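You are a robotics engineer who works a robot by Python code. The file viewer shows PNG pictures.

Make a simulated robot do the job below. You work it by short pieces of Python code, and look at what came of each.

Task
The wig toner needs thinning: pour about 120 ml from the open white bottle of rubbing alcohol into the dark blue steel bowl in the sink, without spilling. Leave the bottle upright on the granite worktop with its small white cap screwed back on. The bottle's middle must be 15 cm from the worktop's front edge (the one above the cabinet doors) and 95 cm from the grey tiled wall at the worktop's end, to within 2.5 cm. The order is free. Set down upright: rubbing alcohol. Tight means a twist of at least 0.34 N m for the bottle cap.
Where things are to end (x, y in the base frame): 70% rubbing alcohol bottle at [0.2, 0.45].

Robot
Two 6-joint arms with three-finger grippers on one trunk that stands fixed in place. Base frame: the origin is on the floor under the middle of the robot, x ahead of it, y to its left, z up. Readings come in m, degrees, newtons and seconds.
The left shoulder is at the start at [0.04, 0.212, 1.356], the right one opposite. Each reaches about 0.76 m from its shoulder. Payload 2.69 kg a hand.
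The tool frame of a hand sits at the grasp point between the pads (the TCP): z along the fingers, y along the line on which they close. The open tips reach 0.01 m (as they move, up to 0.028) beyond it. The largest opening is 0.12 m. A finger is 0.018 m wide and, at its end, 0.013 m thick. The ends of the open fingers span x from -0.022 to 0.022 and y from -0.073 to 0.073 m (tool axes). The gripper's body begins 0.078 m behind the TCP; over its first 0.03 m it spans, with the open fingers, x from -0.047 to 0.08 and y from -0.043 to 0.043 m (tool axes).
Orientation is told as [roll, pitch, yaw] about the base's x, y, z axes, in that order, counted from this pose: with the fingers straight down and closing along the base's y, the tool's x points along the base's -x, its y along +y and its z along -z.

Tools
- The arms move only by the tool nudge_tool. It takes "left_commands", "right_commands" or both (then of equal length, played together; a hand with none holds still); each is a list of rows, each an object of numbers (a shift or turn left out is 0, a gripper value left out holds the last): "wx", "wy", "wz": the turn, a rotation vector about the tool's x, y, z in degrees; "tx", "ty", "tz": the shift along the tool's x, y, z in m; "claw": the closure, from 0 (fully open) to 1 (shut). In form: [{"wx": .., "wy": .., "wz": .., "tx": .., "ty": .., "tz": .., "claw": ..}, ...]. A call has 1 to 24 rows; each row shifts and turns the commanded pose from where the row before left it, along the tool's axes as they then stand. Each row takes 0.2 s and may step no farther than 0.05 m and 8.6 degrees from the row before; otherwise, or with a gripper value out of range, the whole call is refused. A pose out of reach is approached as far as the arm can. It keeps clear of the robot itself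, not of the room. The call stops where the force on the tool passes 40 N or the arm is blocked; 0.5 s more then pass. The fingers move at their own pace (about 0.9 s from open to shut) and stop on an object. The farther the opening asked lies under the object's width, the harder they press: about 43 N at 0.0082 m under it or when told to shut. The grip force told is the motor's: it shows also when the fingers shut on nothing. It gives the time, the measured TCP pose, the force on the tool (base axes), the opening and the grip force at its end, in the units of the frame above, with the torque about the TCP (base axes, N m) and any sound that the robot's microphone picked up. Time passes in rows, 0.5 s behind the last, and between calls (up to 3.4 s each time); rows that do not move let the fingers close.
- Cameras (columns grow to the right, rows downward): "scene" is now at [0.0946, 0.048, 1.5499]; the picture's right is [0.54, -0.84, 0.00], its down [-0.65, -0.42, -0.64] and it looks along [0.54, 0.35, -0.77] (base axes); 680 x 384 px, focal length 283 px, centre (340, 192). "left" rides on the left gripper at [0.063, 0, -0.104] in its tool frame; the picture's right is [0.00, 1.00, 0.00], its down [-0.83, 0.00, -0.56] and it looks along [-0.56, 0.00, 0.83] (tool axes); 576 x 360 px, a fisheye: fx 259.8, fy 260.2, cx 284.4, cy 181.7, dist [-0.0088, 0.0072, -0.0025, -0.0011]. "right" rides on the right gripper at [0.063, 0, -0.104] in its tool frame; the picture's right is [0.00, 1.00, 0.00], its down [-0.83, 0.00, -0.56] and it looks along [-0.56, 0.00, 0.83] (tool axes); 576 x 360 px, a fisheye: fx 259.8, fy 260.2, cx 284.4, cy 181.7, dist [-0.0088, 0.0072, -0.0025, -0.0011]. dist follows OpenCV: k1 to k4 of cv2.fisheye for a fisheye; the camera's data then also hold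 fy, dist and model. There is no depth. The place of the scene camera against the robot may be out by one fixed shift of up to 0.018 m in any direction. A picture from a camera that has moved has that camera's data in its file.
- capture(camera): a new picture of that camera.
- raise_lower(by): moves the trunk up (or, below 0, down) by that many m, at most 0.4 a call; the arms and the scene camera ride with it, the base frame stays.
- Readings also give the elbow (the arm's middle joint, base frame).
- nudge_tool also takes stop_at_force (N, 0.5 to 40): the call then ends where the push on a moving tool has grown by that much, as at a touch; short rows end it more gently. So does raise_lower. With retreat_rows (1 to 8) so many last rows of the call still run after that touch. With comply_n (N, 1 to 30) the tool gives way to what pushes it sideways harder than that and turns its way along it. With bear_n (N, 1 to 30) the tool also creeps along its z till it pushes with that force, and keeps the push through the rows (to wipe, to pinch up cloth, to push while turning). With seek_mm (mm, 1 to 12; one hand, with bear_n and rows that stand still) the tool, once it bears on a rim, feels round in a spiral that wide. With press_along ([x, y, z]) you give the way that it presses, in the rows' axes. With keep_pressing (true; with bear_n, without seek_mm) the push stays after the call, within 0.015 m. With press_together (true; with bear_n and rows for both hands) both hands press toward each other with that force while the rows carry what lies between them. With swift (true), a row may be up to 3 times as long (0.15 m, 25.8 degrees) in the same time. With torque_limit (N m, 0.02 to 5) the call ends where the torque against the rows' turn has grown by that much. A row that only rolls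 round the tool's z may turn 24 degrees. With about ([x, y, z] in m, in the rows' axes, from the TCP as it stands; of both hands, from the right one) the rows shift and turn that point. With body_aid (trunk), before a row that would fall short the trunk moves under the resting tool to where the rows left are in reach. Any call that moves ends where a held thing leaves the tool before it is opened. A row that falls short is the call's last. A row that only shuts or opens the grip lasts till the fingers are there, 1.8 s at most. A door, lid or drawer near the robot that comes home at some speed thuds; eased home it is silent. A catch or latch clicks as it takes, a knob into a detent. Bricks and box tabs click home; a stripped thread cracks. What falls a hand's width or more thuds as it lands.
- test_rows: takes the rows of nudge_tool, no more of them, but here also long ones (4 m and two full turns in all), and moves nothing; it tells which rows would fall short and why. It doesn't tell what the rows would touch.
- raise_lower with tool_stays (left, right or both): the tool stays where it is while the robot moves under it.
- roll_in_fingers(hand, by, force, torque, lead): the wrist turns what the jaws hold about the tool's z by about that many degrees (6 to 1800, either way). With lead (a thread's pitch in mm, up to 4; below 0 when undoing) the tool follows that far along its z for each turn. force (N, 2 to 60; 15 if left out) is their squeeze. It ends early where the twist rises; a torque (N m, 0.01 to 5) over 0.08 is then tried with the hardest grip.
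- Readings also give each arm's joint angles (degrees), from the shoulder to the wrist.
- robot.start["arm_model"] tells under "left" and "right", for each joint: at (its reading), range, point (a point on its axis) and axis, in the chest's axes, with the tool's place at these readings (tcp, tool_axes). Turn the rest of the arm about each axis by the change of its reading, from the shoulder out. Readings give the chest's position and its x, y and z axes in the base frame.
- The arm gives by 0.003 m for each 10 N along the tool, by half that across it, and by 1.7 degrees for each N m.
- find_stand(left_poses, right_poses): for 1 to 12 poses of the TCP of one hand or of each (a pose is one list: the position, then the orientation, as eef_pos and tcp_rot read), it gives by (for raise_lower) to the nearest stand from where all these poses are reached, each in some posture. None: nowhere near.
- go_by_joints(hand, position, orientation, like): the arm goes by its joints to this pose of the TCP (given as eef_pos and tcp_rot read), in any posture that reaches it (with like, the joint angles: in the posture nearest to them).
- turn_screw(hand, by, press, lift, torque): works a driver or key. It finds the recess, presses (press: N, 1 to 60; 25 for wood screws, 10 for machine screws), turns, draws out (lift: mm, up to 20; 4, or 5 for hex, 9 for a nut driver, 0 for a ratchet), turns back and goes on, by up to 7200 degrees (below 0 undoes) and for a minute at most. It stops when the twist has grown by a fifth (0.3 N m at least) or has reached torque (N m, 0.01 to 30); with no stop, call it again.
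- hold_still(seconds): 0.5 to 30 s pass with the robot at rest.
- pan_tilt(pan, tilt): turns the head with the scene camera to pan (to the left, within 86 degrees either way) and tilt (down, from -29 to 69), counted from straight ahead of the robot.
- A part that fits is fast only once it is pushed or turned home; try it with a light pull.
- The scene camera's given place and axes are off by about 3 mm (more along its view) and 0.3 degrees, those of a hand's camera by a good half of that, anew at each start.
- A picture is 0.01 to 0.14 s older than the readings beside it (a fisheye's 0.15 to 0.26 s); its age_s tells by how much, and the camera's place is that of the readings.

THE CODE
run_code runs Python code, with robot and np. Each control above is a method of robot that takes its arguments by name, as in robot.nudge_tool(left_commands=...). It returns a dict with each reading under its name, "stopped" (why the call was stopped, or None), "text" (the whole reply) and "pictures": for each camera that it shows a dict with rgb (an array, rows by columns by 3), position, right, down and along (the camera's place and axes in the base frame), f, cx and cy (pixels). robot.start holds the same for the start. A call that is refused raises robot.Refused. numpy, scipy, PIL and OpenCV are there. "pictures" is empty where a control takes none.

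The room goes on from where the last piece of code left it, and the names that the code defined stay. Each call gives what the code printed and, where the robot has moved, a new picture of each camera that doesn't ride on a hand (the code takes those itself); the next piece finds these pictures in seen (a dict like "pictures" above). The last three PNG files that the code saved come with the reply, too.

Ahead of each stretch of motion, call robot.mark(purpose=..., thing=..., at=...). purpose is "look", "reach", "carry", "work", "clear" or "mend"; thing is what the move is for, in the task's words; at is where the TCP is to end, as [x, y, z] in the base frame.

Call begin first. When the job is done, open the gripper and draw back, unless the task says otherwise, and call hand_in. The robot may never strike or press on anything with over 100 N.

Request:
begin()

```text
The code runs in /workdir/runs/start0.
time: 0.0
left_eef_pos: [0.314, 0.464, 1.3099]
left_tcp_rot: [0.0, -0.1, 0.0]
left_ft_force: [0.6, 0.0, 0.0]
left_torque: [-0.01, -0.01, -0.01]
left_width: 0.1199
left_finger_force: 0.1
left_joint angles: [-2.2, 126.1, 0.0, 91.8, 126.0, -86.7, 1.5]
left_elbow: [0.0756, 0.4474, 1.5261]
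right_eef_pos: [0.5526, -0.2131, 1.1376]
right_tcp_rot: [0.0, 0.1, 0.0]
right_ft_force: [1.3, -0.1, -0.1]
right_torque: [-0.01, 0.01, 0.0]
right_width: 0.1201
right_finger_force: 0.0
right_joint angles: [69.7, 0.0, 0.0, 45.4, 0.0, -115.2, 0.0]
right_elbow: [0.3259, -0.2153, 1.2776]
trunk travel left (down, up): [-0.483, 0.015]
chest position: [-0.0004, 0.0008, 1.3566]
chest axes: [[1.0, 0.0, -0.0002], [0.0, 1.0, -0.0002], [0.0002, 0.0002, 1.0]]
head pan, tilt: [32.7, 50.2]
at 0 s; pictures: scene
```

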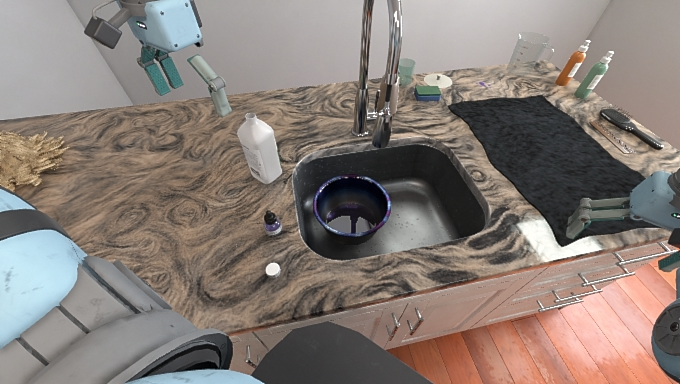

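```python
import numpy as np, cv2, json
from PIL import Image
s=robot.start
print({k:(v if k not in('pictures','text') else None) for k,v in s.items()})
def cap(c):
    r=robot.capture(camera=c)
    return r['pictures'][c]
P={c:cap(c) for c in ['scene','left','right']}
for c,p in P.items():
    print(c,{k:v for k,v in p.items() if k!='rgb'})
    Image.fromarray(p['rgb']).resize((p['rgb'].shape[1]*2,p['rgb'].shape[0]*2),Image.LANCZOS).save(f'{c}.png')
```

```text
{'stopped': None, 'text': None, 'time': 0.0, 'left_eef_pos': [0.314, 0.464, 1.3099], 'left_tcp_rot': [0.0, -0.1, 0.0], 'left_ft_force': [0.6, 0.0, 0.0], 'left_torque': [-0.01, -0.01, -0.01], 'left_width': 0.1199, 'left_finger_force': 0.1, 'left_joint angles': [-2.2, 126.1, 0.0, 91.8, 126.0, -86.7, 1.5], 'left_elbow': [0.0756, 0.4474, 1.5261], 'right_eef_pos': [0.5526, -0.2131, 1.1376], 'right_tcp_rot': [0.0, 0.1, 0.0], 'right_ft_force': [1.3, -0.1, -0.1], 'right_torque': [-0.01, 0.01, 0.0], 'right_width': 0.1201, 'right_finger_force': 0.0, 'right_joint angles': [69.7, 0.0, 0.0, 45.4, 0.0, -115.2, 0.0], 'right_elbow': [0.3259, -0.2153, 1.2776], 'trunk travel left (down, up)': [-0.483, 0.015], 'chest position': [-0.0004, 0.0008, 1.3566], 'chest axes': [[1.0, 0.0, -0.0002], [0.0, 1.0, -0.0002], [0.0002, 0.0002, 1.0]], 'head pan, tilt': [32.7, 50.2], 'pictures': None, 'arm_model': {'left': {'at': [-2.25, 126.06, 0.0, 91.82, 126.02, -86.7, 1.47], 'range': [[-66.0, 170.0], [-23.0, 147.0], [0.0, 0.0], [2.0, 144.0], [-164.0, 164.0], [-115.0, 115.0], [-172.0, 172.0]], 'point': [[0.0397, 0.1471, 0.0001], [0.0397, 0.2118, 0.0001], [0.0418, 0.2829, 0.0519], [0.0742, 0.4487, 0.1715], [0.152, 0.4692, 0.1834], [0.3141, 0.465, 0.174], [0.3141, 0.465, 0.119]], 'axis': [[0.0, -1.0, -0.0002], [0.9992, 0.0, -0.039], [0.0, 0.0, 0.0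], [-0.0315, 0.5888, -0.8077], [-0.998, 0.0257, 0.0577], [-0.0257, -0.9997, 0.0004], [0.0001, 0.0004, 1.0]], 'slides': [False, False, False, False, False, False, False], 'tcp': [0.3141, 0.4649, -0.0464], 'tool_axes': [[-1.0, 0.0, 0.0001], [0.0, 1.0, -0.0004], [-0.0001, -0.0004, -1.0]]}, 'right': {'at': [69.73, 0.0, 0.0, 45.4, 0.0, -115.17, 0.0], 'range': [[-66.0, 170.0], [-23.0, 147.0], [0.0, 0.0], [2.0, 144.0], [-164.0, 164.0], [-115.0, 115.0], [-172.0, 172.0]], 'point': [[0.0397, -0.1476, 0.0001], [0.0397, -0.2123, 0.0001], [0.1222, -0.2123, -0.0304], [0.3243, -0.2123, -0.0754], [0.4053, -0.2123, -0.0681], [0.5524, -0.2123, 0.0009], [0.5523, -0.2123, -0.0541]], 'axis': [[0.0, -1.0, -0.0002], [-0.3463, 0.0002, -0.9381], [0.0, 0.0, 0.0], [0.0, -1.0, -0.0002], [0.9053, -0.0001, 0.4247], [0.0, -1.0, -0.0001], [-0.0006, 0.0001, -1.0]], 'slides': [False, False, False, False, False, False, False], 'tcp': [0.5522, -0.2123, -0.2195], 'tool_axes': [[-1.0, 0.0, 0.0006], [0.0, 1.0, 0.0001], [-0.0006, 0.0001, -1.0]]}}}
scene {'position': array([0.0946, 0.048 , 1.5499]), 'right': array([ 5.409e-01, -8.411e-01,  1.000e-04]), 'down': array([-0.6465, -0.4158, -0.6397]), 'along': array([ 0.538 ,  0.346 , -0.7687]), 'f': 282.7, 'cx': 340.0, 'cy': 192.0, 'age_s': 0.038}
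left {'position': array([0.2508, 0.4646, 1.4131]), 'right': array([4.5e-03, 1.0e+00, 1.0e-04]), 'down': array([ 0.8314, -0.0038,  0.5558]), 'along': array([ 0.5558, -0.0024, -0.8314]), 'f': 259.8, 'cx': 284.4, 'cy': 181.7, 'fy': 260.2, 'dist': array([-0.0088,  0.0072, -0.0025, -0.0011]), 'model': 'fisheye', 'age_s': 0.214}
right {'position': array([ 0.4907, -0.2097,  1.2398]), 'right': array([-5.4e-03,  1.0e+00, -9.0e-04]), 'down': array([0.8311, 0.0049, 0.5562]), 'along': array([ 0.5562,  0.0022, -0.8311]), 'f': 259.8, 'cx': 284.4, 'cy': 181.7, 'fy': 260.2, 'dist': array([-0.0088,  0.0072, -0.0025, -0.0011]), 'model': 'fisheye', 'age_s': 0.172}
at 0 s; pictures: scene.png, left.png, right.png
```

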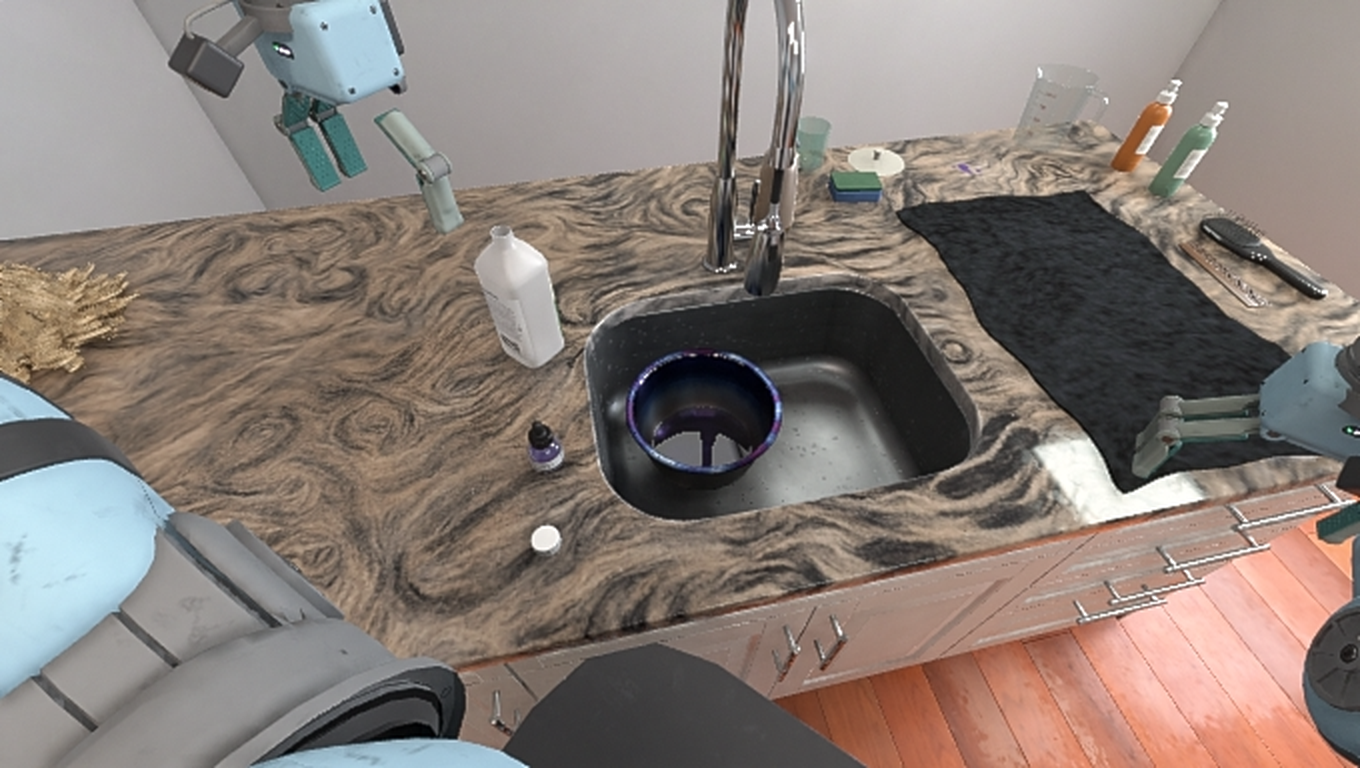

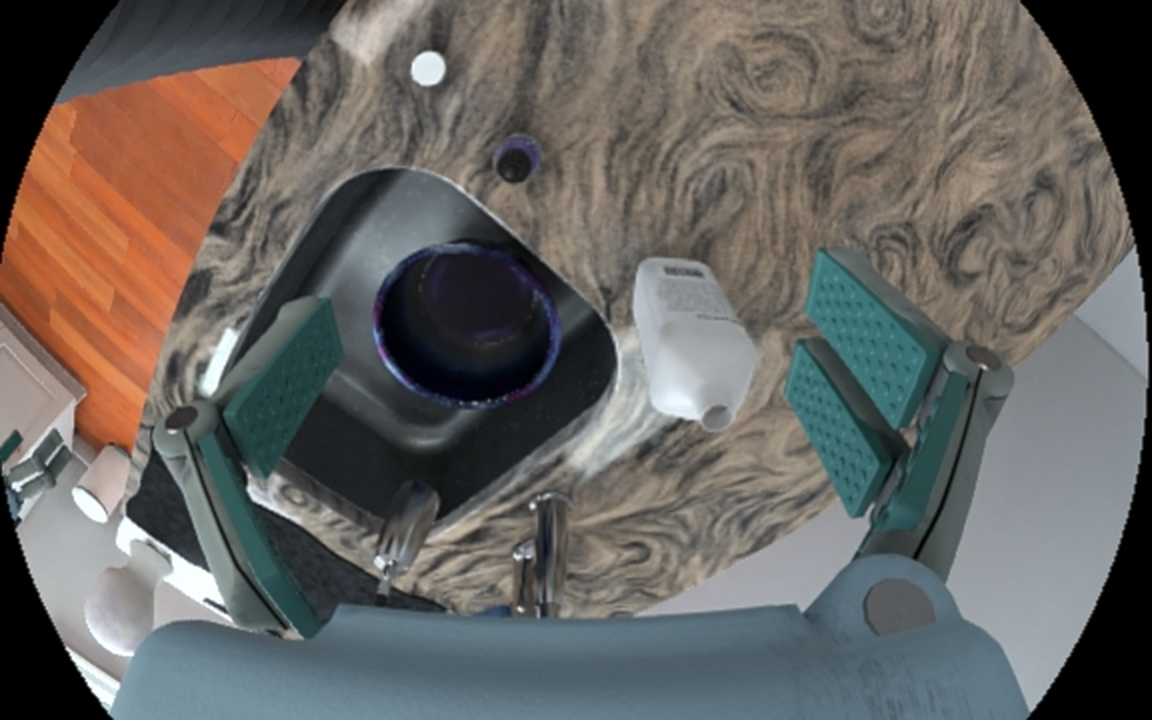

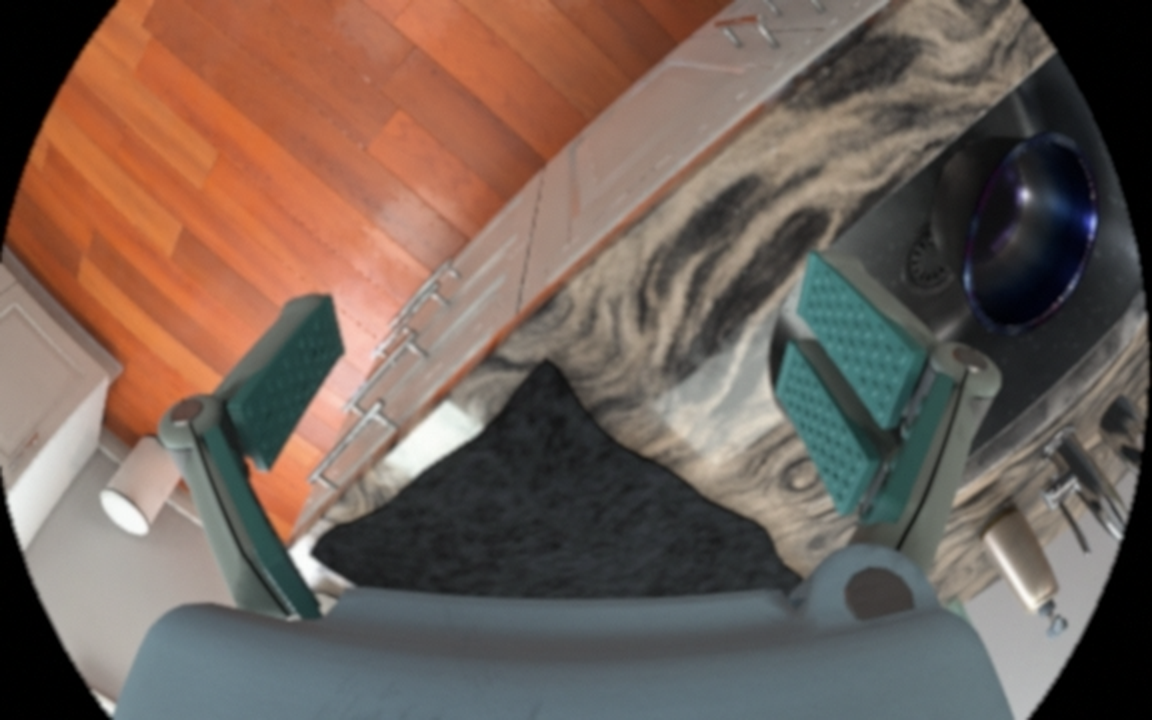

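```python
from scipy.spatial.transform import Rotation as Rot
def ray(p,u,v):
    if p.get('model')=='fisheye':
        K=np.array([[p['f'],0,p['cx']],[0,p['fy'],p['cy']],[0,0,1.]])
        xd=np.array([(u-p['cx'])/p['f'],(v-p['cy'])/p['fy']]); td=np.linalg.norm(xd); t=td; k=p['dist']
        for _ in range(20):
            t=td/(1+k[0]*t**2+k[1]*t**4+k[2]*t**6+k[3]*t**8)
        d=np.r_[xd/max(td,1e-9)*np.sin(t),np.cos(t)]
    else:
        d=np.array([(u-p['cx'])/p['f'],(v-p['cy'])/p['f'],1.])
    d=d[0]*np.array(p['right'])+d[1]*np.array(p['down'])+d[2]*np.array(p['along'])
    return np.array(p['position']),d/np.linalg.norm(d)
def proj(p,X):
    X=np.atleast_2d(X)-np.array(p['position'])
    x=X@np.array(p['right']);y=X@np.array(p['down']);z=X@np.array(p['along'])
    if p.get('model')=='fisheye':
        r=np.hypot(x,y);t=np.arctan2(r,z);k=p['dist']
        td=t*(1+k[0]*t**2+k[1]*t**4+k[2]*t**6+k[3]*t**8)
        return np.c_[p['cx']+p['f']*td*x/r,p['cy']+p['fy']*td*y/r]
    return np.c_[p['cx']+p['f']*x/z,p['cy']+p['f']*y/z]
def onz(p,u,v,z):
    o,d=ray(p,u,v);return o+d*(z-o[2])/d[2]
def tri(*obs):
    A=np.zeros((3,3));b=np.zeros(3);rs=[]
    for p,u,v in obs:
        o,d=ray(p,u,v);M=np.eye(3)-np.outer(d,d);A+=M;b+=M@o;rs.append((o,M))
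    X=np.linalg.solve(A,b)
    return X,[round(float(np.linalg.norm(M@(X-o))),4) for o,M in rs]
def crop(p,u0,v0,u1,v1,name,sc=8,pts=None,grid=10):
    im=cv2.resize(p['rgb'][v0:v1,u0:u1],None,fx=sc,fy=sc,interpolation=cv2.INTER_CUBIC).copy()
    f=lambda u,v:(int(round((u-u0+.5)*sc)),int(round((v-v0+.5)*sc)))
    if grid:
        for u in range((u0//grid+1)*grid,u1,grid):
            x=f(u,0)[0];cv2.line(im,(x,0),(x,8),(255,255,0),1);cv2.putText(im,str(u),(x-12,20),0,.4,(255,255,0),1)
        for v in range((v0//grid+1)*grid,v1,grid):
            y=f(0,v)[1];cv2.line(im,(0,y),(8,y),(255,255,0),1);cv2.putText(im,str(v),(10,y+4),0,.4,(255,255,0),1)
    if pts is not None:
        for u,v in pts: cv2.circle(im,f(u,v),1,(255,0,0),-1)
    Image.fromarray(im).save(name)
np.set_printoptions(precision=4,suppress=True)
P0=P
crop(P['scene'],220,100,310,195,'a.png',10)
crop(P['left'],300,115,400,225,'b.png',9)
crop(P['scene'],250,165,410,290,'c.png',7)
```

```text
at 0 s; pictures: a.png, b.png, c.png
```

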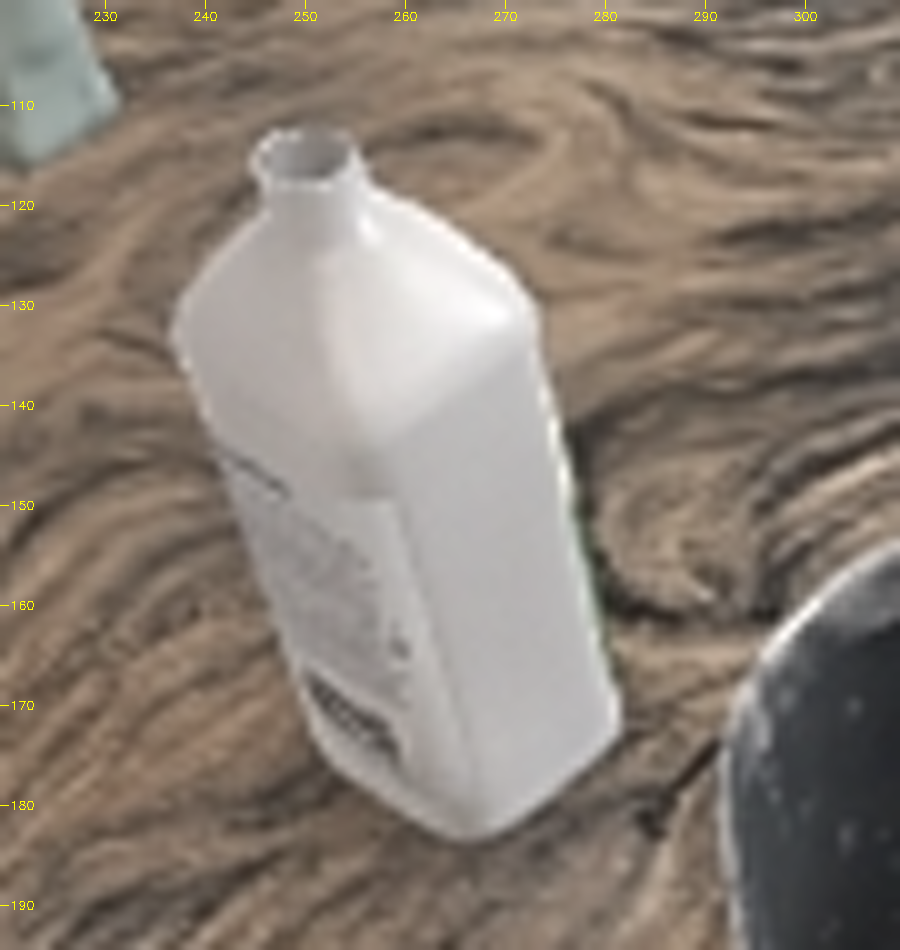

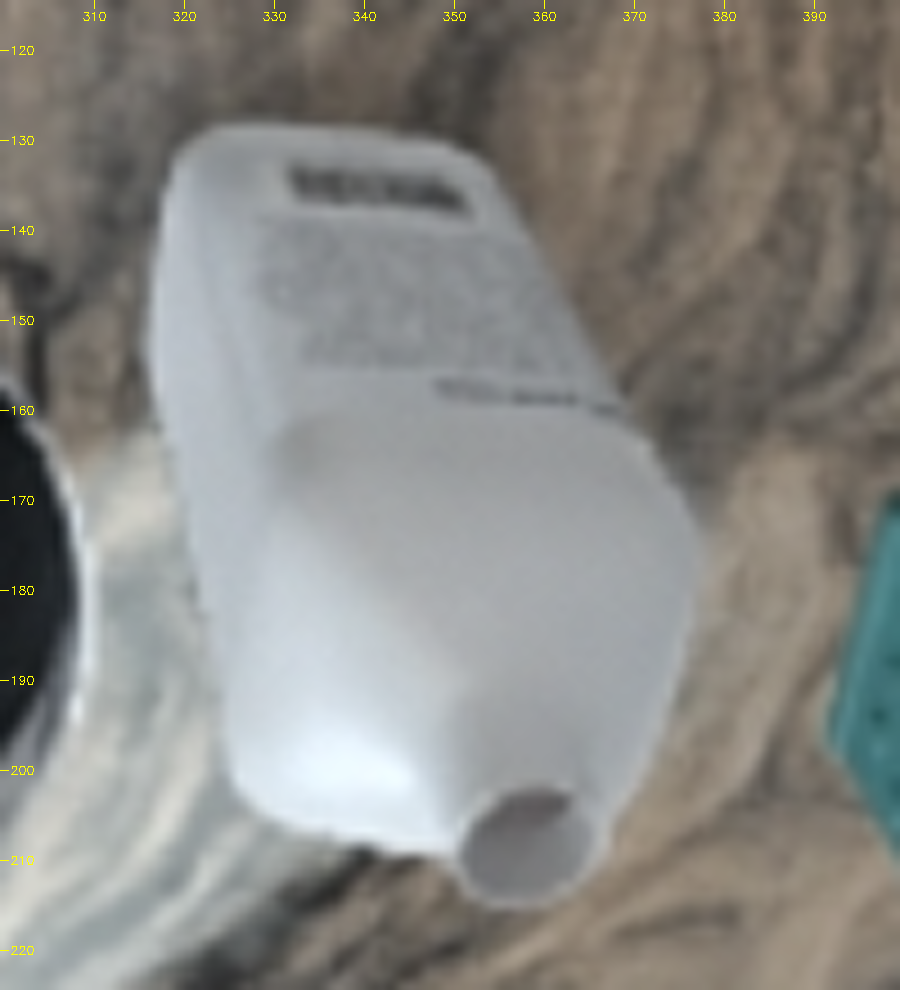

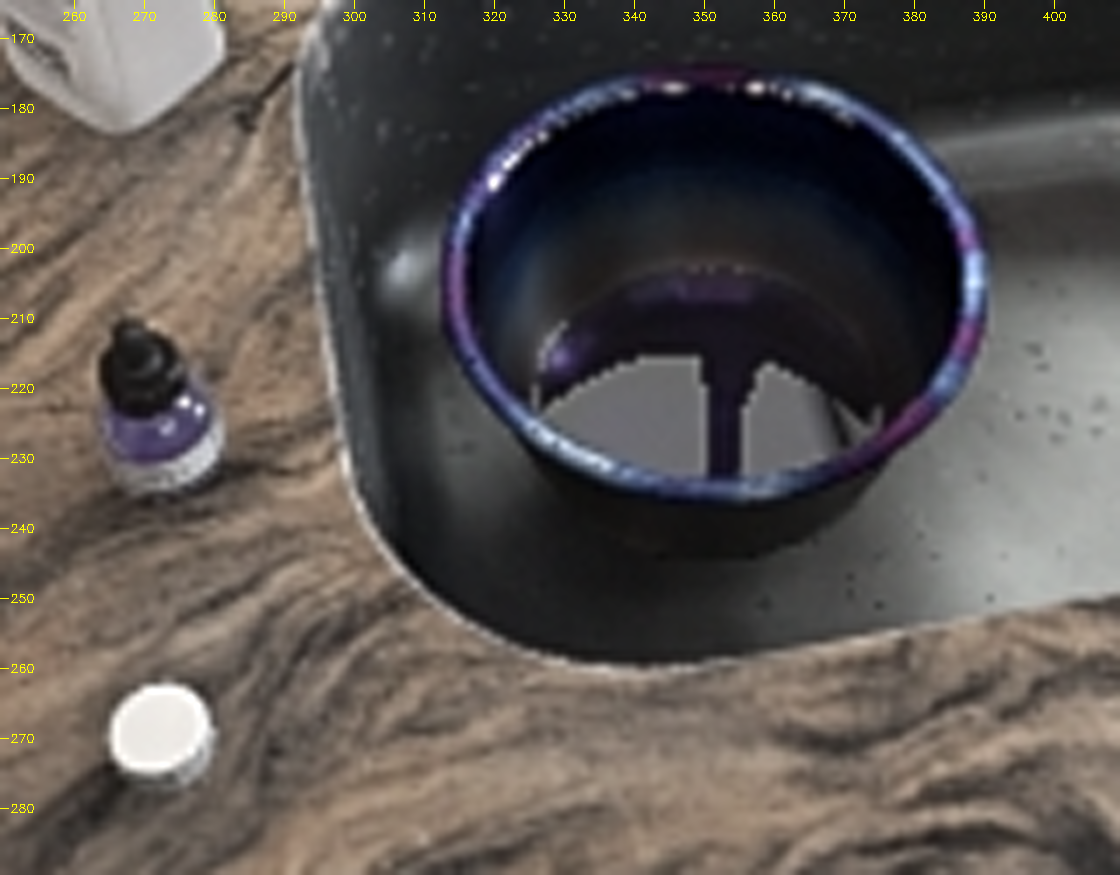

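```python
S,L,Rr=P['scene'],P['left'],P['right']
print('mouth',tri((S,250,115),(L,358.2,208.4)))
print('cap',tri((S,272.2,268.7),(L,214,34)))
print('dropper tip',tri((S,268,212),(L,256,84)))
print('speck',tri((S,284.5,181.5),(L,302.5,145)))
# match worktop texture through ortho-rectified views
def ortho(p,z,x0=0.0,x1=0.9,y0=-0.3,y1=1.0,res=0.001,shift=(0,0,0)):
    xs=np.arange(x1,x0,-res);ys=np.arange(y1,y0,-res)
    X,Y=np.meshgrid(xs,ys,indexing='ij')
    uv=proj(p,np.c_[X.ravel(),Y.ravel(),np.full(X.size,z)]-np.array(shift)).astype(np.float32)
    return cv2.remap(p['rgb'],uv[:,0].reshape(X.shape),uv[:,1].reshape(X.shape),cv2.INTER_CUBIC)
crop(L,180,15,300,215,'a.png',5)
crop(Rr,440,40,576,190,'b.png',6)
```

```text
mouth (array([0.4891, 0.5734, 1.1223]), [0.0035, 0.0035])
cap (array([0.2515, 0.3367, 0.9232]), [0.0021, 0.0021])
dropper tip (array([0.3422, 0.4173, 0.9834]), [0.0008, 0.0008])
speck (array([0.4914, 0.5031, 0.9065]), [0.0028, 0.0028])
at 0 s; pictures: a.png, b.png
```

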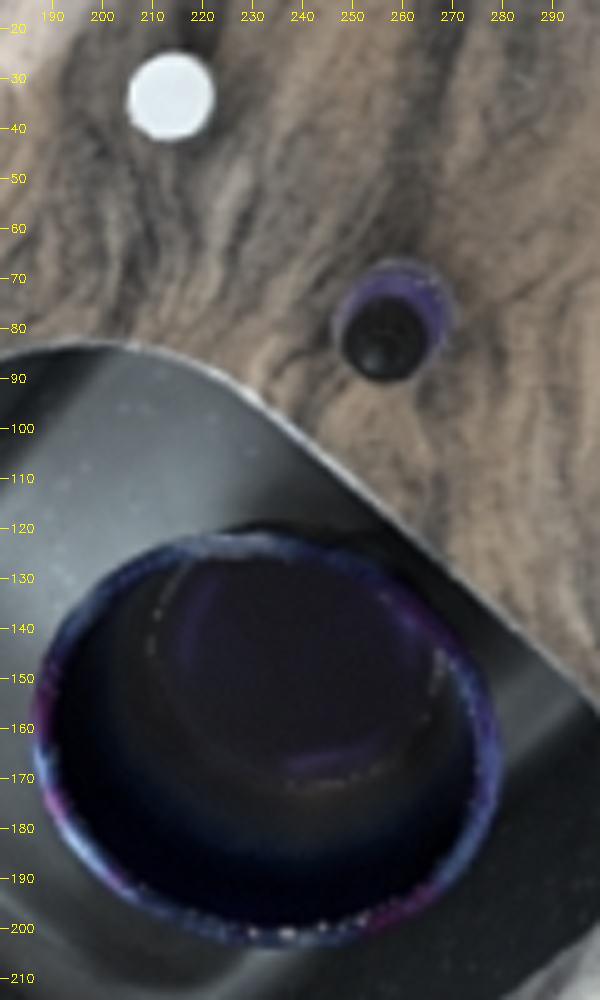

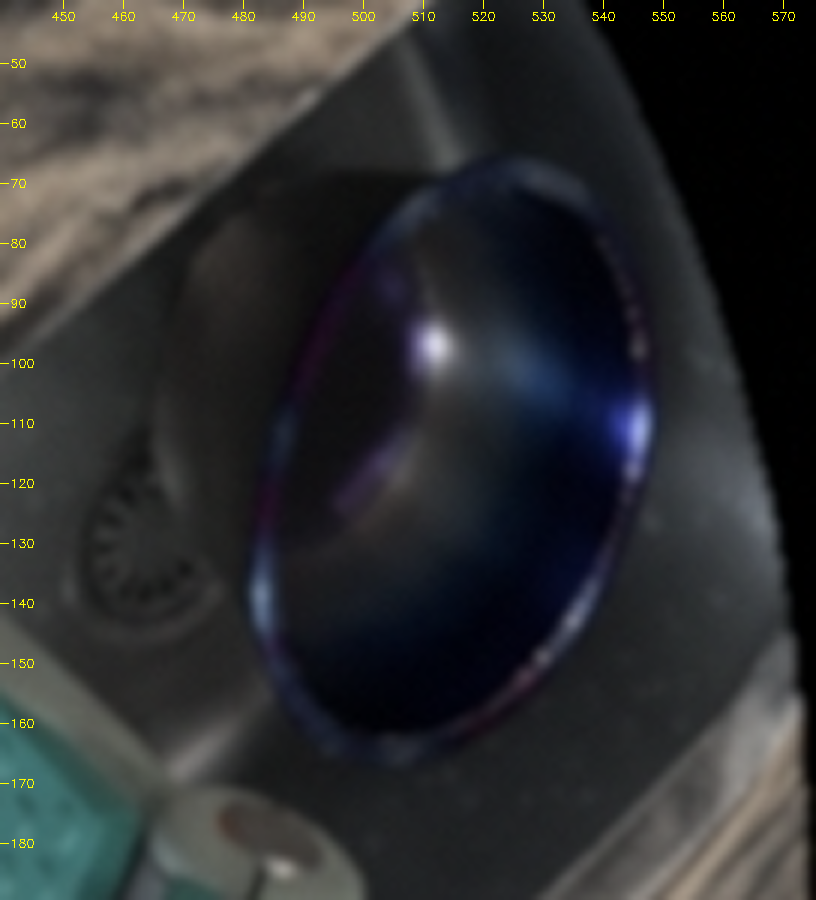

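```python
from scipy.optimize import least_squares
z0=0.91
O={c:ortho(P[c],z0) for c in P}
Image.fromarray(O['scene']).save('a.png');Image.fromarray(O['left']).save('b.png');Image.fromarray(O['right']).save('c.png')
def hp(im):
    g=cv2.cvtColor(im,cv2.COLOR_RGB2GRAY).astype(np.float32)
    return cv2.GaussianBlur(g,(0,0),2)-cv2.GaussianBlur(g,(0,0),12)
def matches(pa,pb,z0=0.91,thr=.8,h=30,w=25,step=30):
    A=hp(ortho(pa,z0));B=hp(ortho(pb,z0));out=[]
    for i in range(h+w,A.shape[0]-h-w,step):
        for j in range(h+w,A.shape[1]-h-w,step):
            t=A[i-h:i+h+1,j-h:j+h+1]
            if t.std()<4: continue
            m=cv2.matchTemplate(B[i-h-w:i+h+w+1,j-h-w:j+h+w+1],t,cv2.TM_CCOEFF_NORMED)
            _,mx,_,(x,y)=cv2.minMaxLoc(m)
            if mx>thr and 0<x<2*w and 0<y<2*w:
                dx=.5*(m[y,x-1]-m[y,x+1])/(m[y,x-1]-2*mx+m[y,x+1]);dy=.5*(m[y-1,x]-m[y+1,x])/(m[y-1,x]-2*mx+m[y+1,x])
                Xa=np.array([.9-i*.001,1-j*.001,z0]);Xb=np.array([.9-(i+y+dy-w)*.001,1-(j+x+dx-w)*.001,z0])
                out.append((proj(pa,Xa)[0],proj(pb,Xb)[0],Xa,Xb,mx))
    return out
mL=matches(S,L);mR=matches(S,Rr)
print(len(mL),len(mR))
for m in mL[::6]+mR[::2]: print(m[2][:2],(m[3]-m[2])[:2],round(m[4],2))
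```

```text
292 74
[0.845 0.855] [0.0145 0.0119] 0.94
[0.845 0.675] [0.0143 0.0088] 0.97
[0.845 0.075] [ 0.015  -0.0026] 0.86
[0.815 0.765] [0.0133 0.0113] 0.96
[0.815 0.585] [0.0134 0.0071] 0.97
[0.815 0.015] [ 0.0151 -0.004 ] 0.91
[0.785 0.705] [0.0128 0.0085] 0.97
[0.785 0.525] [0.0135 0.0051] 0.9
[0.785 0.015] [ 0.0148 -0.0046] 0.86
[0.755 0.645] [0.0124 0.0073] 0.98
[0.755 0.435] [0.0115 0.0036] 0.94
[0.725 0.615] [0.0119 0.0061] 0.96
[0.695 0.555] [0.0104 0.0053] 0.84
[ 0.605 -0.135] [ 0.0115 -0.0064] 0.94
[ 0.515 -0.045] [ 0.0109 -0.0061] 0.85
[0.485 0.045] [ 0.009  -0.0052] 0.85
[0.455 0.885] [0.0044 0.0109] 0.97
[0.455 0.495] [0.0068 0.0027] 0.96
[0.425 0.945] [0.0039 0.012 ] 0.99
[0.425 0.675] [0.0053 0.0063] 0.97
[0.425 0.495] [0.006  0.0025] 0.97
[ 0.425 -0.045] [ 0.0211 -0.0039] 0.9
[0.395 0.795] [0.0044 0.0088] 0.97
[0.395 0.615] [0.0047 0.0047] 0.98
[0.395 0.375] [0.0049 0.0008] 0.85
[0.365 0.945] [0.0029 0.0121] 0.98
[0.365 0.765] [0.0038 0.0074] 0.97
[0.365 0.585] [0.0045 0.0037] 0.98
[0.365 0.225] [ 0.007  -0.0008] 0.92
[0.335 0.915] [0.002  0.0108] 0.97
[0.335 0.735] [0.0033 0.007 ] 0.99
[0.335 0.555] [0.0047 0.0031] 0.98
[0.335 0.255] [ 0.0061 -0.0014] 0.96
[0.305 0.945] [0.0017 0.011 ] 0.97
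[0.305 0.765] [0.0023 0.0081] 0.98
[0.305 0.585] [0.0036 0.0037] 0.98
[0.305 0.345] [ 0.0037 -0.0004] 0.95
[0.305 0.165] [ 0.0063 -0.0037] 0.81
[0.275 0.795] [0.002  0.0082] 0.97
[0.275 0.615] [0.0028 0.0042] 0.99
[0.275 0.435] [0.0037 0.0008] 0.99
[0.275 0.225] [ 0.0055 -0.0026] 0.99
[0.245 0.825] [0.0012 0.0087] 0.96
[0.245 0.645] [0.0022 0.0045] 0.98
[0.245 0.465] [0.0033 0.0011] 0.99
[0.245 0.285] [ 0.0037 -0.0019] 0.88
[0.215 0.855] [0.0004 0.009 ] 0.97
[0.215 0.675] [0.0017 0.0054] 0.94
[0.185 0.825] [0.0002 0.0082] 0.96
[0.845 0.015] [0.0138 0.0077] 0.92
[ 0.845 -0.045] [0.0132 0.0073] 0.94
[ 0.845 -0.105] [0.0144 0.0077] 0.96
[ 0.845 -0.165] [0.014  0.0077] 0.97
[ 0.815 -0.015] [0.0137 0.0069] 0.94
[ 0.815 -0.075] [0.0134 0.0068] 0.83
[ 0.815 -0.135] [0.0132 0.0066] 0.96
[ 0.815 -0.195] [0.0134 0.0069] 0.96
[ 0.785 -0.015] [0.0148 0.006 ] 0.9
[ 0.785 -0.135] [0.0127 0.0063] 0.85
[0.755 0.495] [0.0104 0.0144] 0.82
[0.755 0.435] [0.0092 0.0141] 0.91
[ 0.755 -0.045] [0.0147 0.0056] 0.82
[0.725 0.495] [0.0102 0.0141] 0.93
[0.725 0.435] [0.0089 0.0129] 0.88
[ 0.725 -0.225] [0.0098 0.0062] 0.81
[0.695 0.495] [0.0116 0.0118] 0.86
[ 0.665 -0.105] [0.0112 0.0059] 0.9
[0.635 0.435] [ 0.008  -0.0219] 0.86
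[ 0.635 -0.105] [0.0108 0.0059] 0.98
[ 0.635 -0.165] [0.0119 0.005 ] 0.82
[ 0.605 -0.105] [0.0104 0.0062] 0.99
[ 0.605 -0.165] [0.0105 0.0049] 0.93
[ 0.575 -0.045] [0.0093 0.007 ] 0.91
[ 0.575 -0.105] [0.0099 0.0058] 0.99
[ 0.575 -0.165] [0.011 0.004] 0.96
[ 0.545 -0.045] [0.0099 0.0061] 0.99
[ 0.545 -0.105] [0.0103 0.0055] 0.99
[ 0.545 -0.165] [0.0105 0.0036] 0.89
[ 0.515 -0.015] [0.0091 0.007 ] 0.98
[ 0.515 -0.075] [0.0098 0.0049] 0.99
[ 0.515 -0.135] [0.0113 0.0043] 0.86
[ 0.485 -0.015] [0.0092 0.0065] 0.99
[ 0.485 -0.075] [0.0095 0.0046] 0.97
[0.455 0.045] [0.0082 0.0073] 0.97
[ 0.455 -0.015] [0.0088 0.0056] 0.91
[0.425 0.105] [0.0076 0.007 ] 0.81
at 0 s; pictures: a.png, b.png, c.png
```

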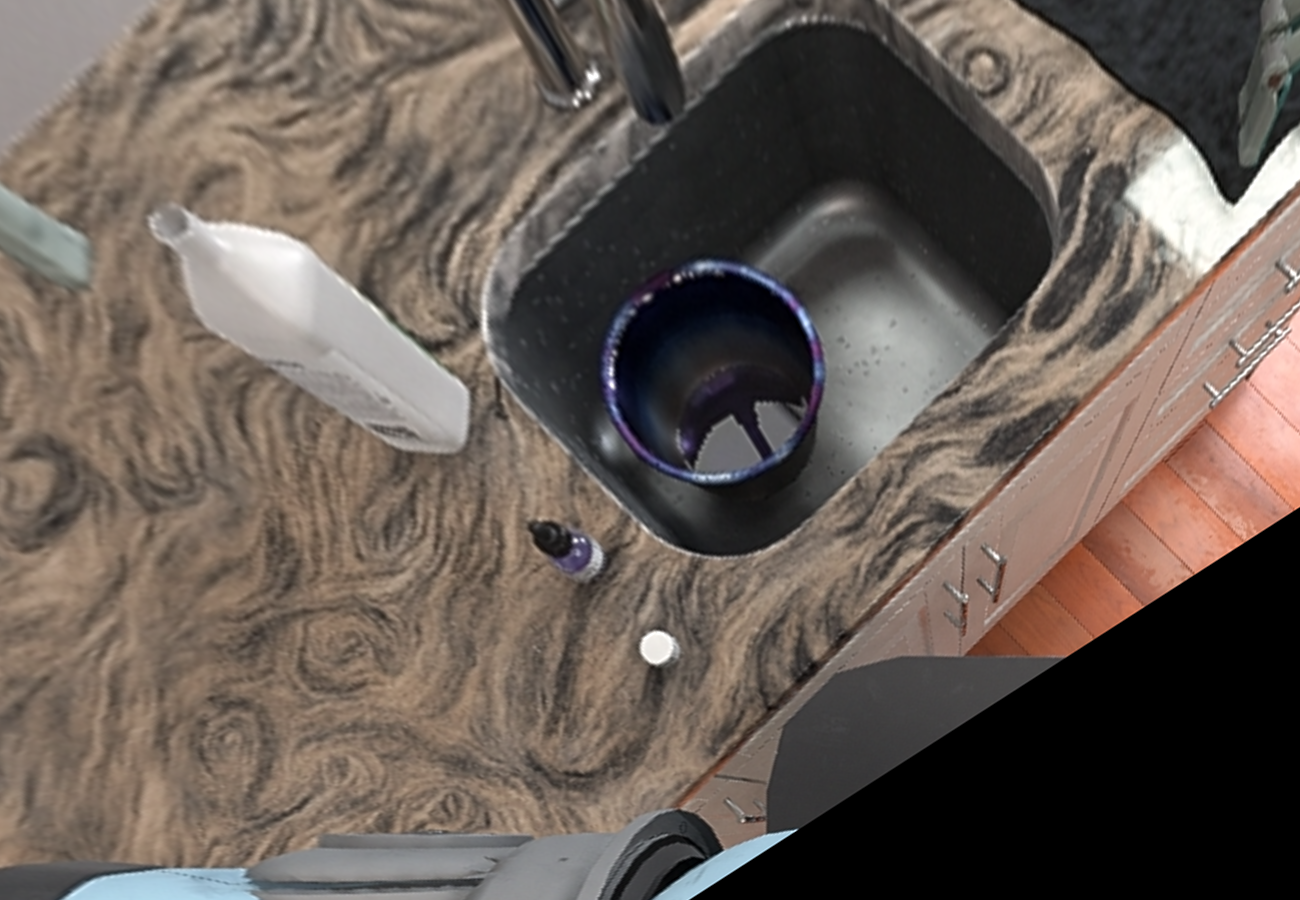

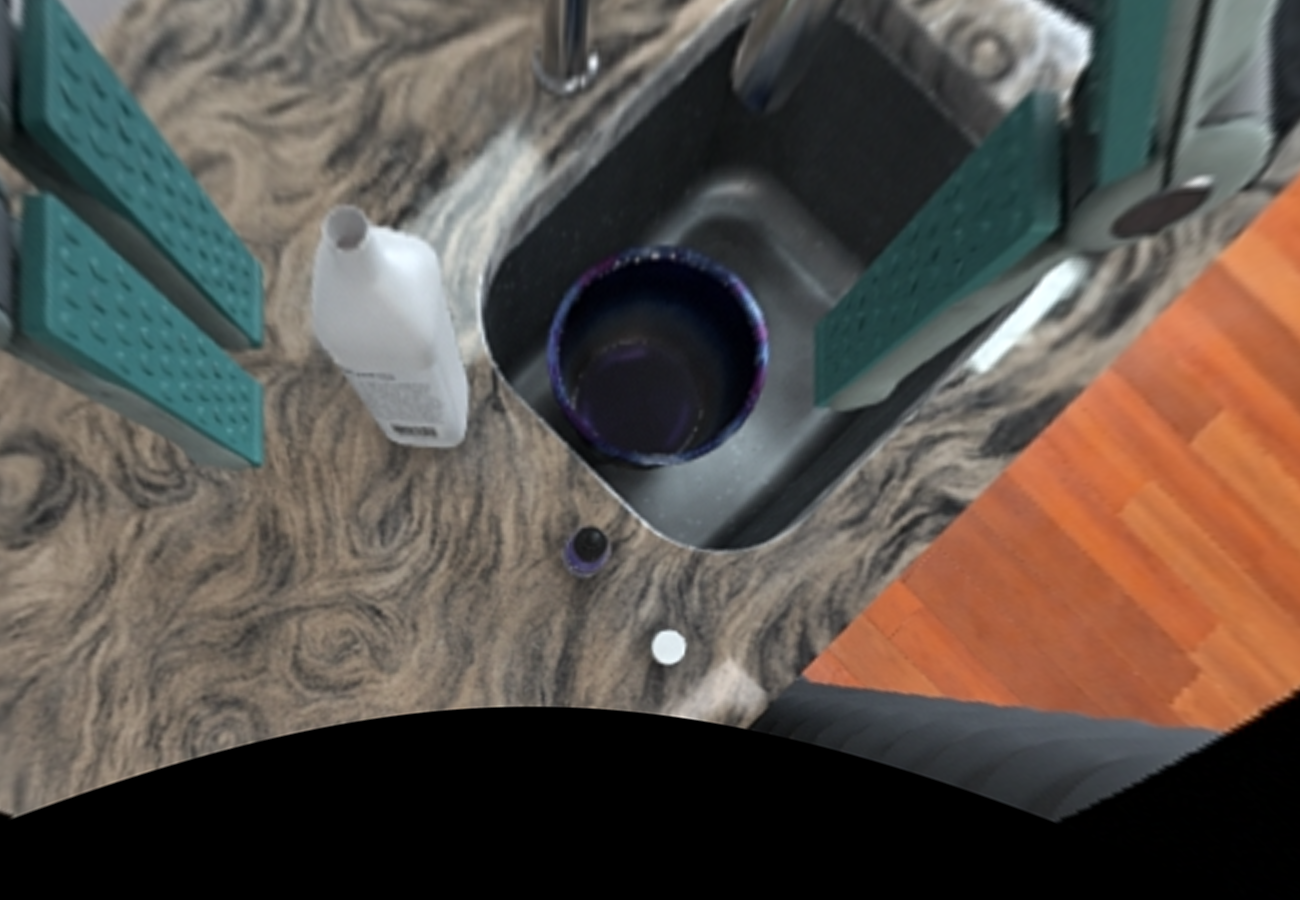

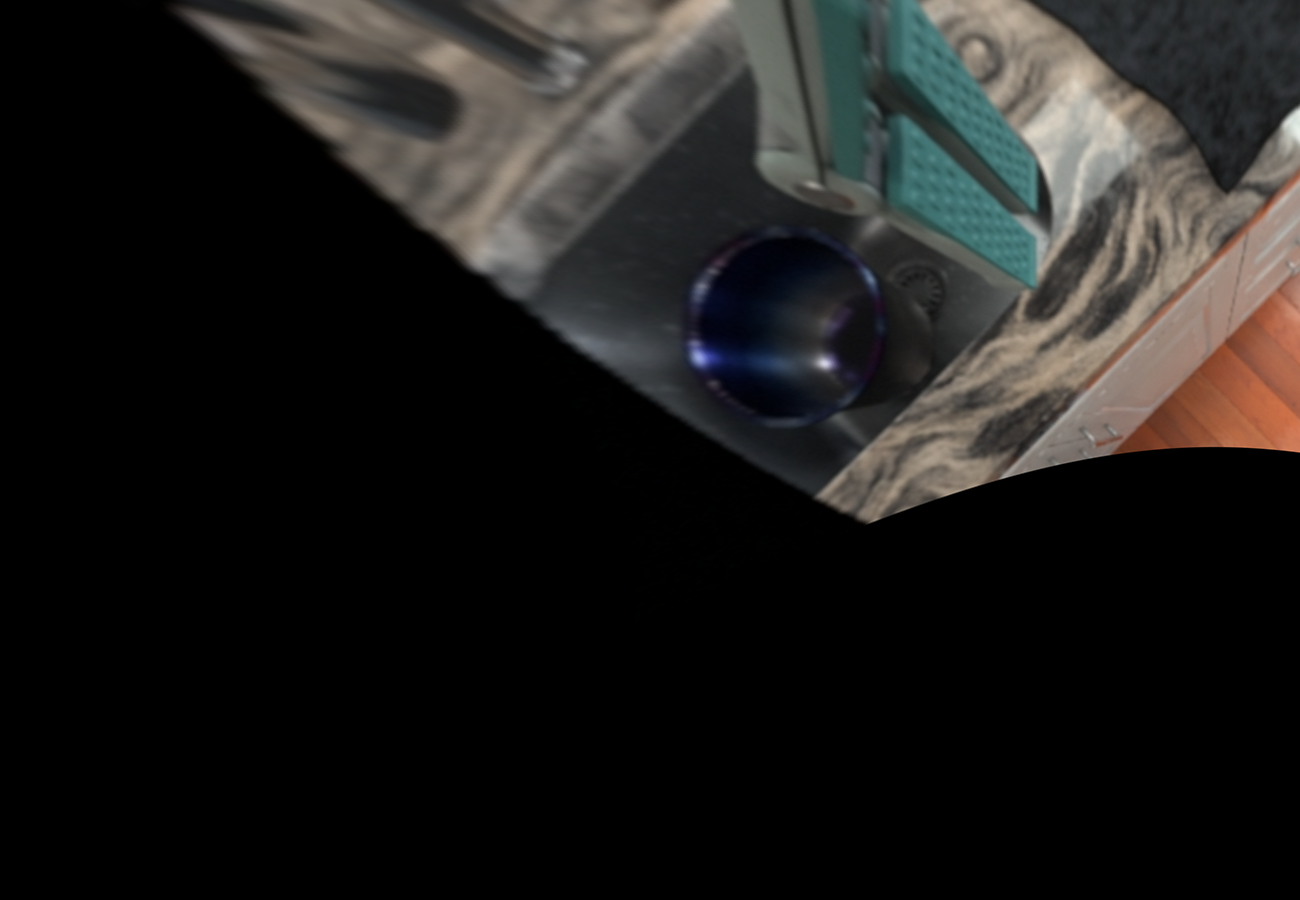

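```python
def adj(p,dx,dr):
    q=dict(p);R=Rot.from_rotvec(dr).as_matrix()
    q['position']=np.array(p['position'])+dx
    for k in('right','down','along'):q[k]=R@np.array(p[k])
    return q
def res(x):
    s=adj(S,x[1:4],x[4:7]);l=adj(L,x[7:10],x[10:13]);r=adj(Rr,x[13:16],x[16:19]);o=[]
    for mm,b in((mL,l),(mR,r)):
        for m in mm:
            o+=list((proj(b,onz(s,*m[0],x[0]))[0]-m[1])/.3)
    return np.r_[o,x[1:4]/.012,x[4:7]/.004,x[7:10]/.0015,x[10:13]/.003,x[13:16]/.0015,x[16:19]/.003]
sol=least_squares(res,np.r_[.91,np.zeros(18)],loss='soft_l1',x_scale=.01);x=sol.x;cal=x.copy()
print(x,np.median(np.abs(sol.fun)))
print(np.sqrt(np.diag(np.linalg.inv(sol.jac.T@sol.jac))))
S2=adj(S,x[1:4],x[4:7]);L2=adj(L,x[7:10],x[10:13]);R2=adj(Rr,x[13:16],x[16:19]);ZT=x[0]
print('mouth',tri((S2,250,115),(L2,358.2,208.4)))
print('cap',tri((S2,272.2,268.7),(L2,213.7,33.8)))
print('dropper tip',tri((S2,268,212),(L2,255,85)))
rim={0:[(312.5,203),(390.5,205),(351,174),(352,236.5)],1:[(186.3,162),(280,166),(229,120.8),(235,204)],2:[(481,138),(548.8,107),(524,65.3),(504,167.3)]}
def rr(b):
    o=[]
    for i,p in enumerate((S2,L2,R2)):
        for u,v in rim[i]: o.append(np.linalg.norm(onz(p,u,v,b[2])[:2]-b[:2])-b[3])
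    return o
so=least_squares(rr,[.55,.3,.83,.12]);print('bowl',so.x,so.fun);BOWL=so.x
print('tap head',tri((S2,380,147),(L2,211,241),(R2,555,198)))
print('tap base',onz(S2,361,131,ZT),onz(L2,275,254,ZT))
for uv in [(293,180),(299,232),(340,259.5),(470,236),(490,210),(450,150),(420,138),(310,153)]: print('sink',onz(S2,*uv,ZT))
a=onz(S2,228,334,ZT);b=onz(S2,640,245,ZT);print(a,b);d=(b-a)/np.linalg.norm(b-a);n=np.array([-d[1],d[0],0]);print(d,n,(np.array([.2,.45,ZT])-a)@n)
```

```text
[ 0.9168  0.0075 -0.0008  0.0061  0.0017  0.0021  0.0063  0.002   0.0008
 -0.0017 -0.0021  0.0038  0.0003 -0.0026 -0.0008  0.0014  0.0019  0.0017
  0.0023] 0.343014840383565
[0.0024 0.0027 0.0015 0.002  0.0006 0.0007 0.0023 0.0026 0.0018 0.0019
 0.0005 0.0009 0.0023 0.0028 0.0018 0.0019 0.001  0.0012 0.0023]
mouth (array([0.4851, 0.5699, 1.131 ]), [0.0001, 0.0001])
cap (array([0.2533, 0.3377, 0.9311]), [0.0001, 0.0001])
dropper tip (array([0.343 , 0.4165, 0.9935]), [0.0005, 0.0005])
bowl [0.5907 0.324  0.8277 0.1271] [-0.0011 -0.0006  0.     -0.0002 -0.0001  0.0003 -0.0002 -0.0006  0.0011
  0.001   0.0003  0.0001]
tap head (array([0.6737, 0.2926, 1.018 ]), [0.0059, 0.004, 0.004])
tap base [0.8247 0.4305 0.9168] [0.8316 0.4348 0.9168]
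sink [0.5078 0.4847 0.9168]
sink [0.3726 0.3543 0.9168]
sink [0.3657 0.221  0.9168]
sink [ 0.6054 -0.0261  0.9168]
sink [ 0.719  -0.0478  0.9168]
sink [0.8996 0.1294 0.9168]
sink [0.9032 0.2382 0.9168]
sink [0.6328 0.5141 0.9168]
[0.0984 0.3242 0.9168] [ 0.8138 -0.395   0.9168]
[ 0.7052 -0.709   0.    ] [0.709  0.7052 0.    ] 0.16072297994182635
at 0 s; pictures: none, as the robot has not moved
```

```python
def ring(c,a,b,r,yaw,z,n=10):
    pts=[]
    for k,(sx,sy) in enumerate([(1,1),(-1,1),(-1,-1),(1,-1)]):
        t=np.linspace(0,np.pi/2,n)+k*np.pi/2
        pts.append(np.c_[sx*(a-r)+r*np.cos(t),sy*(b-r)+r*np.sin(t)])
    pts=np.vstack(pts);R=np.array([[np.cos(yaw),-np.sin(yaw)],[np.sin(yaw),np.cos(yaw)]])
    return np.c_[pts@R.T+c,np.full(len(pts),z)]
silS=[(252,175),(258,180),(266,183.6),(275,178.5),(281.5,172),(248,163),(243,150),(239,138),(279,158),(275,140)]
silL=[(319,131.5),(326,128.2),(338,128.6),(348,130),(354,133.5),(360,145),(367,158),(317,143),(316.5,157),(320,173),(323,188)]
def br(b):
    o=[]
    X=np.vstack([ring(b[:2],b[2],b[3],b[4],b[5],z) for z in (ZT+.004,ZT+.08,ZT+.155)])
    for p,sil in((S2,silS),(L2,silL)):
        h=cv2.convexHull(proj(p,X).astype(np.float32))
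        o+=[cv2.pointPolygonTest(h,(float(u),float(v)),True) for u,v in sil]
    return np.r_[o,(b[:2]-[.4851,.5699])/.002]
so=least_squares(br,[.485,.57,.04,.04,.015,-.1],diff_step=1e-3);print(so.x,np.degrees(so.x[5]),so.fun);B0=so.x
X=np.vstack([ring(B0[:2],*B0[2:],z) for z in (ZT+.004,ZT+.08,ZT+.15)]+[ring(np.array([.4851,.5699]),.0125,.0125,.0125,0,z,5) for z in (1.131,1.111)])
crop(S2,220,100,310,195,'a.png',10,proj(S2,X));crop(L2,300,115,400,225,'b.png',9,proj(L2,X))
crop(S2,320,0,460,160,'c.png',6)
```

```text
[ 0.4854  0.5698  0.0368  0.0386  0.0169 -0.063 ] -3.6093740862977537 [ 0.1437 -0.3242  0.0144  0.101   0.2864  0.3966  0.0176  0.248  -0.1141
 -0.2624 -0.2942  0.2202 -0.3117  0.1867 -0.5827 -0.0358  0.2174  0.0818
  0.0546  0.1282 -0.0779  0.1658 -0.0452]
at 0 s; pictures: a.png, b.png, c.png
```

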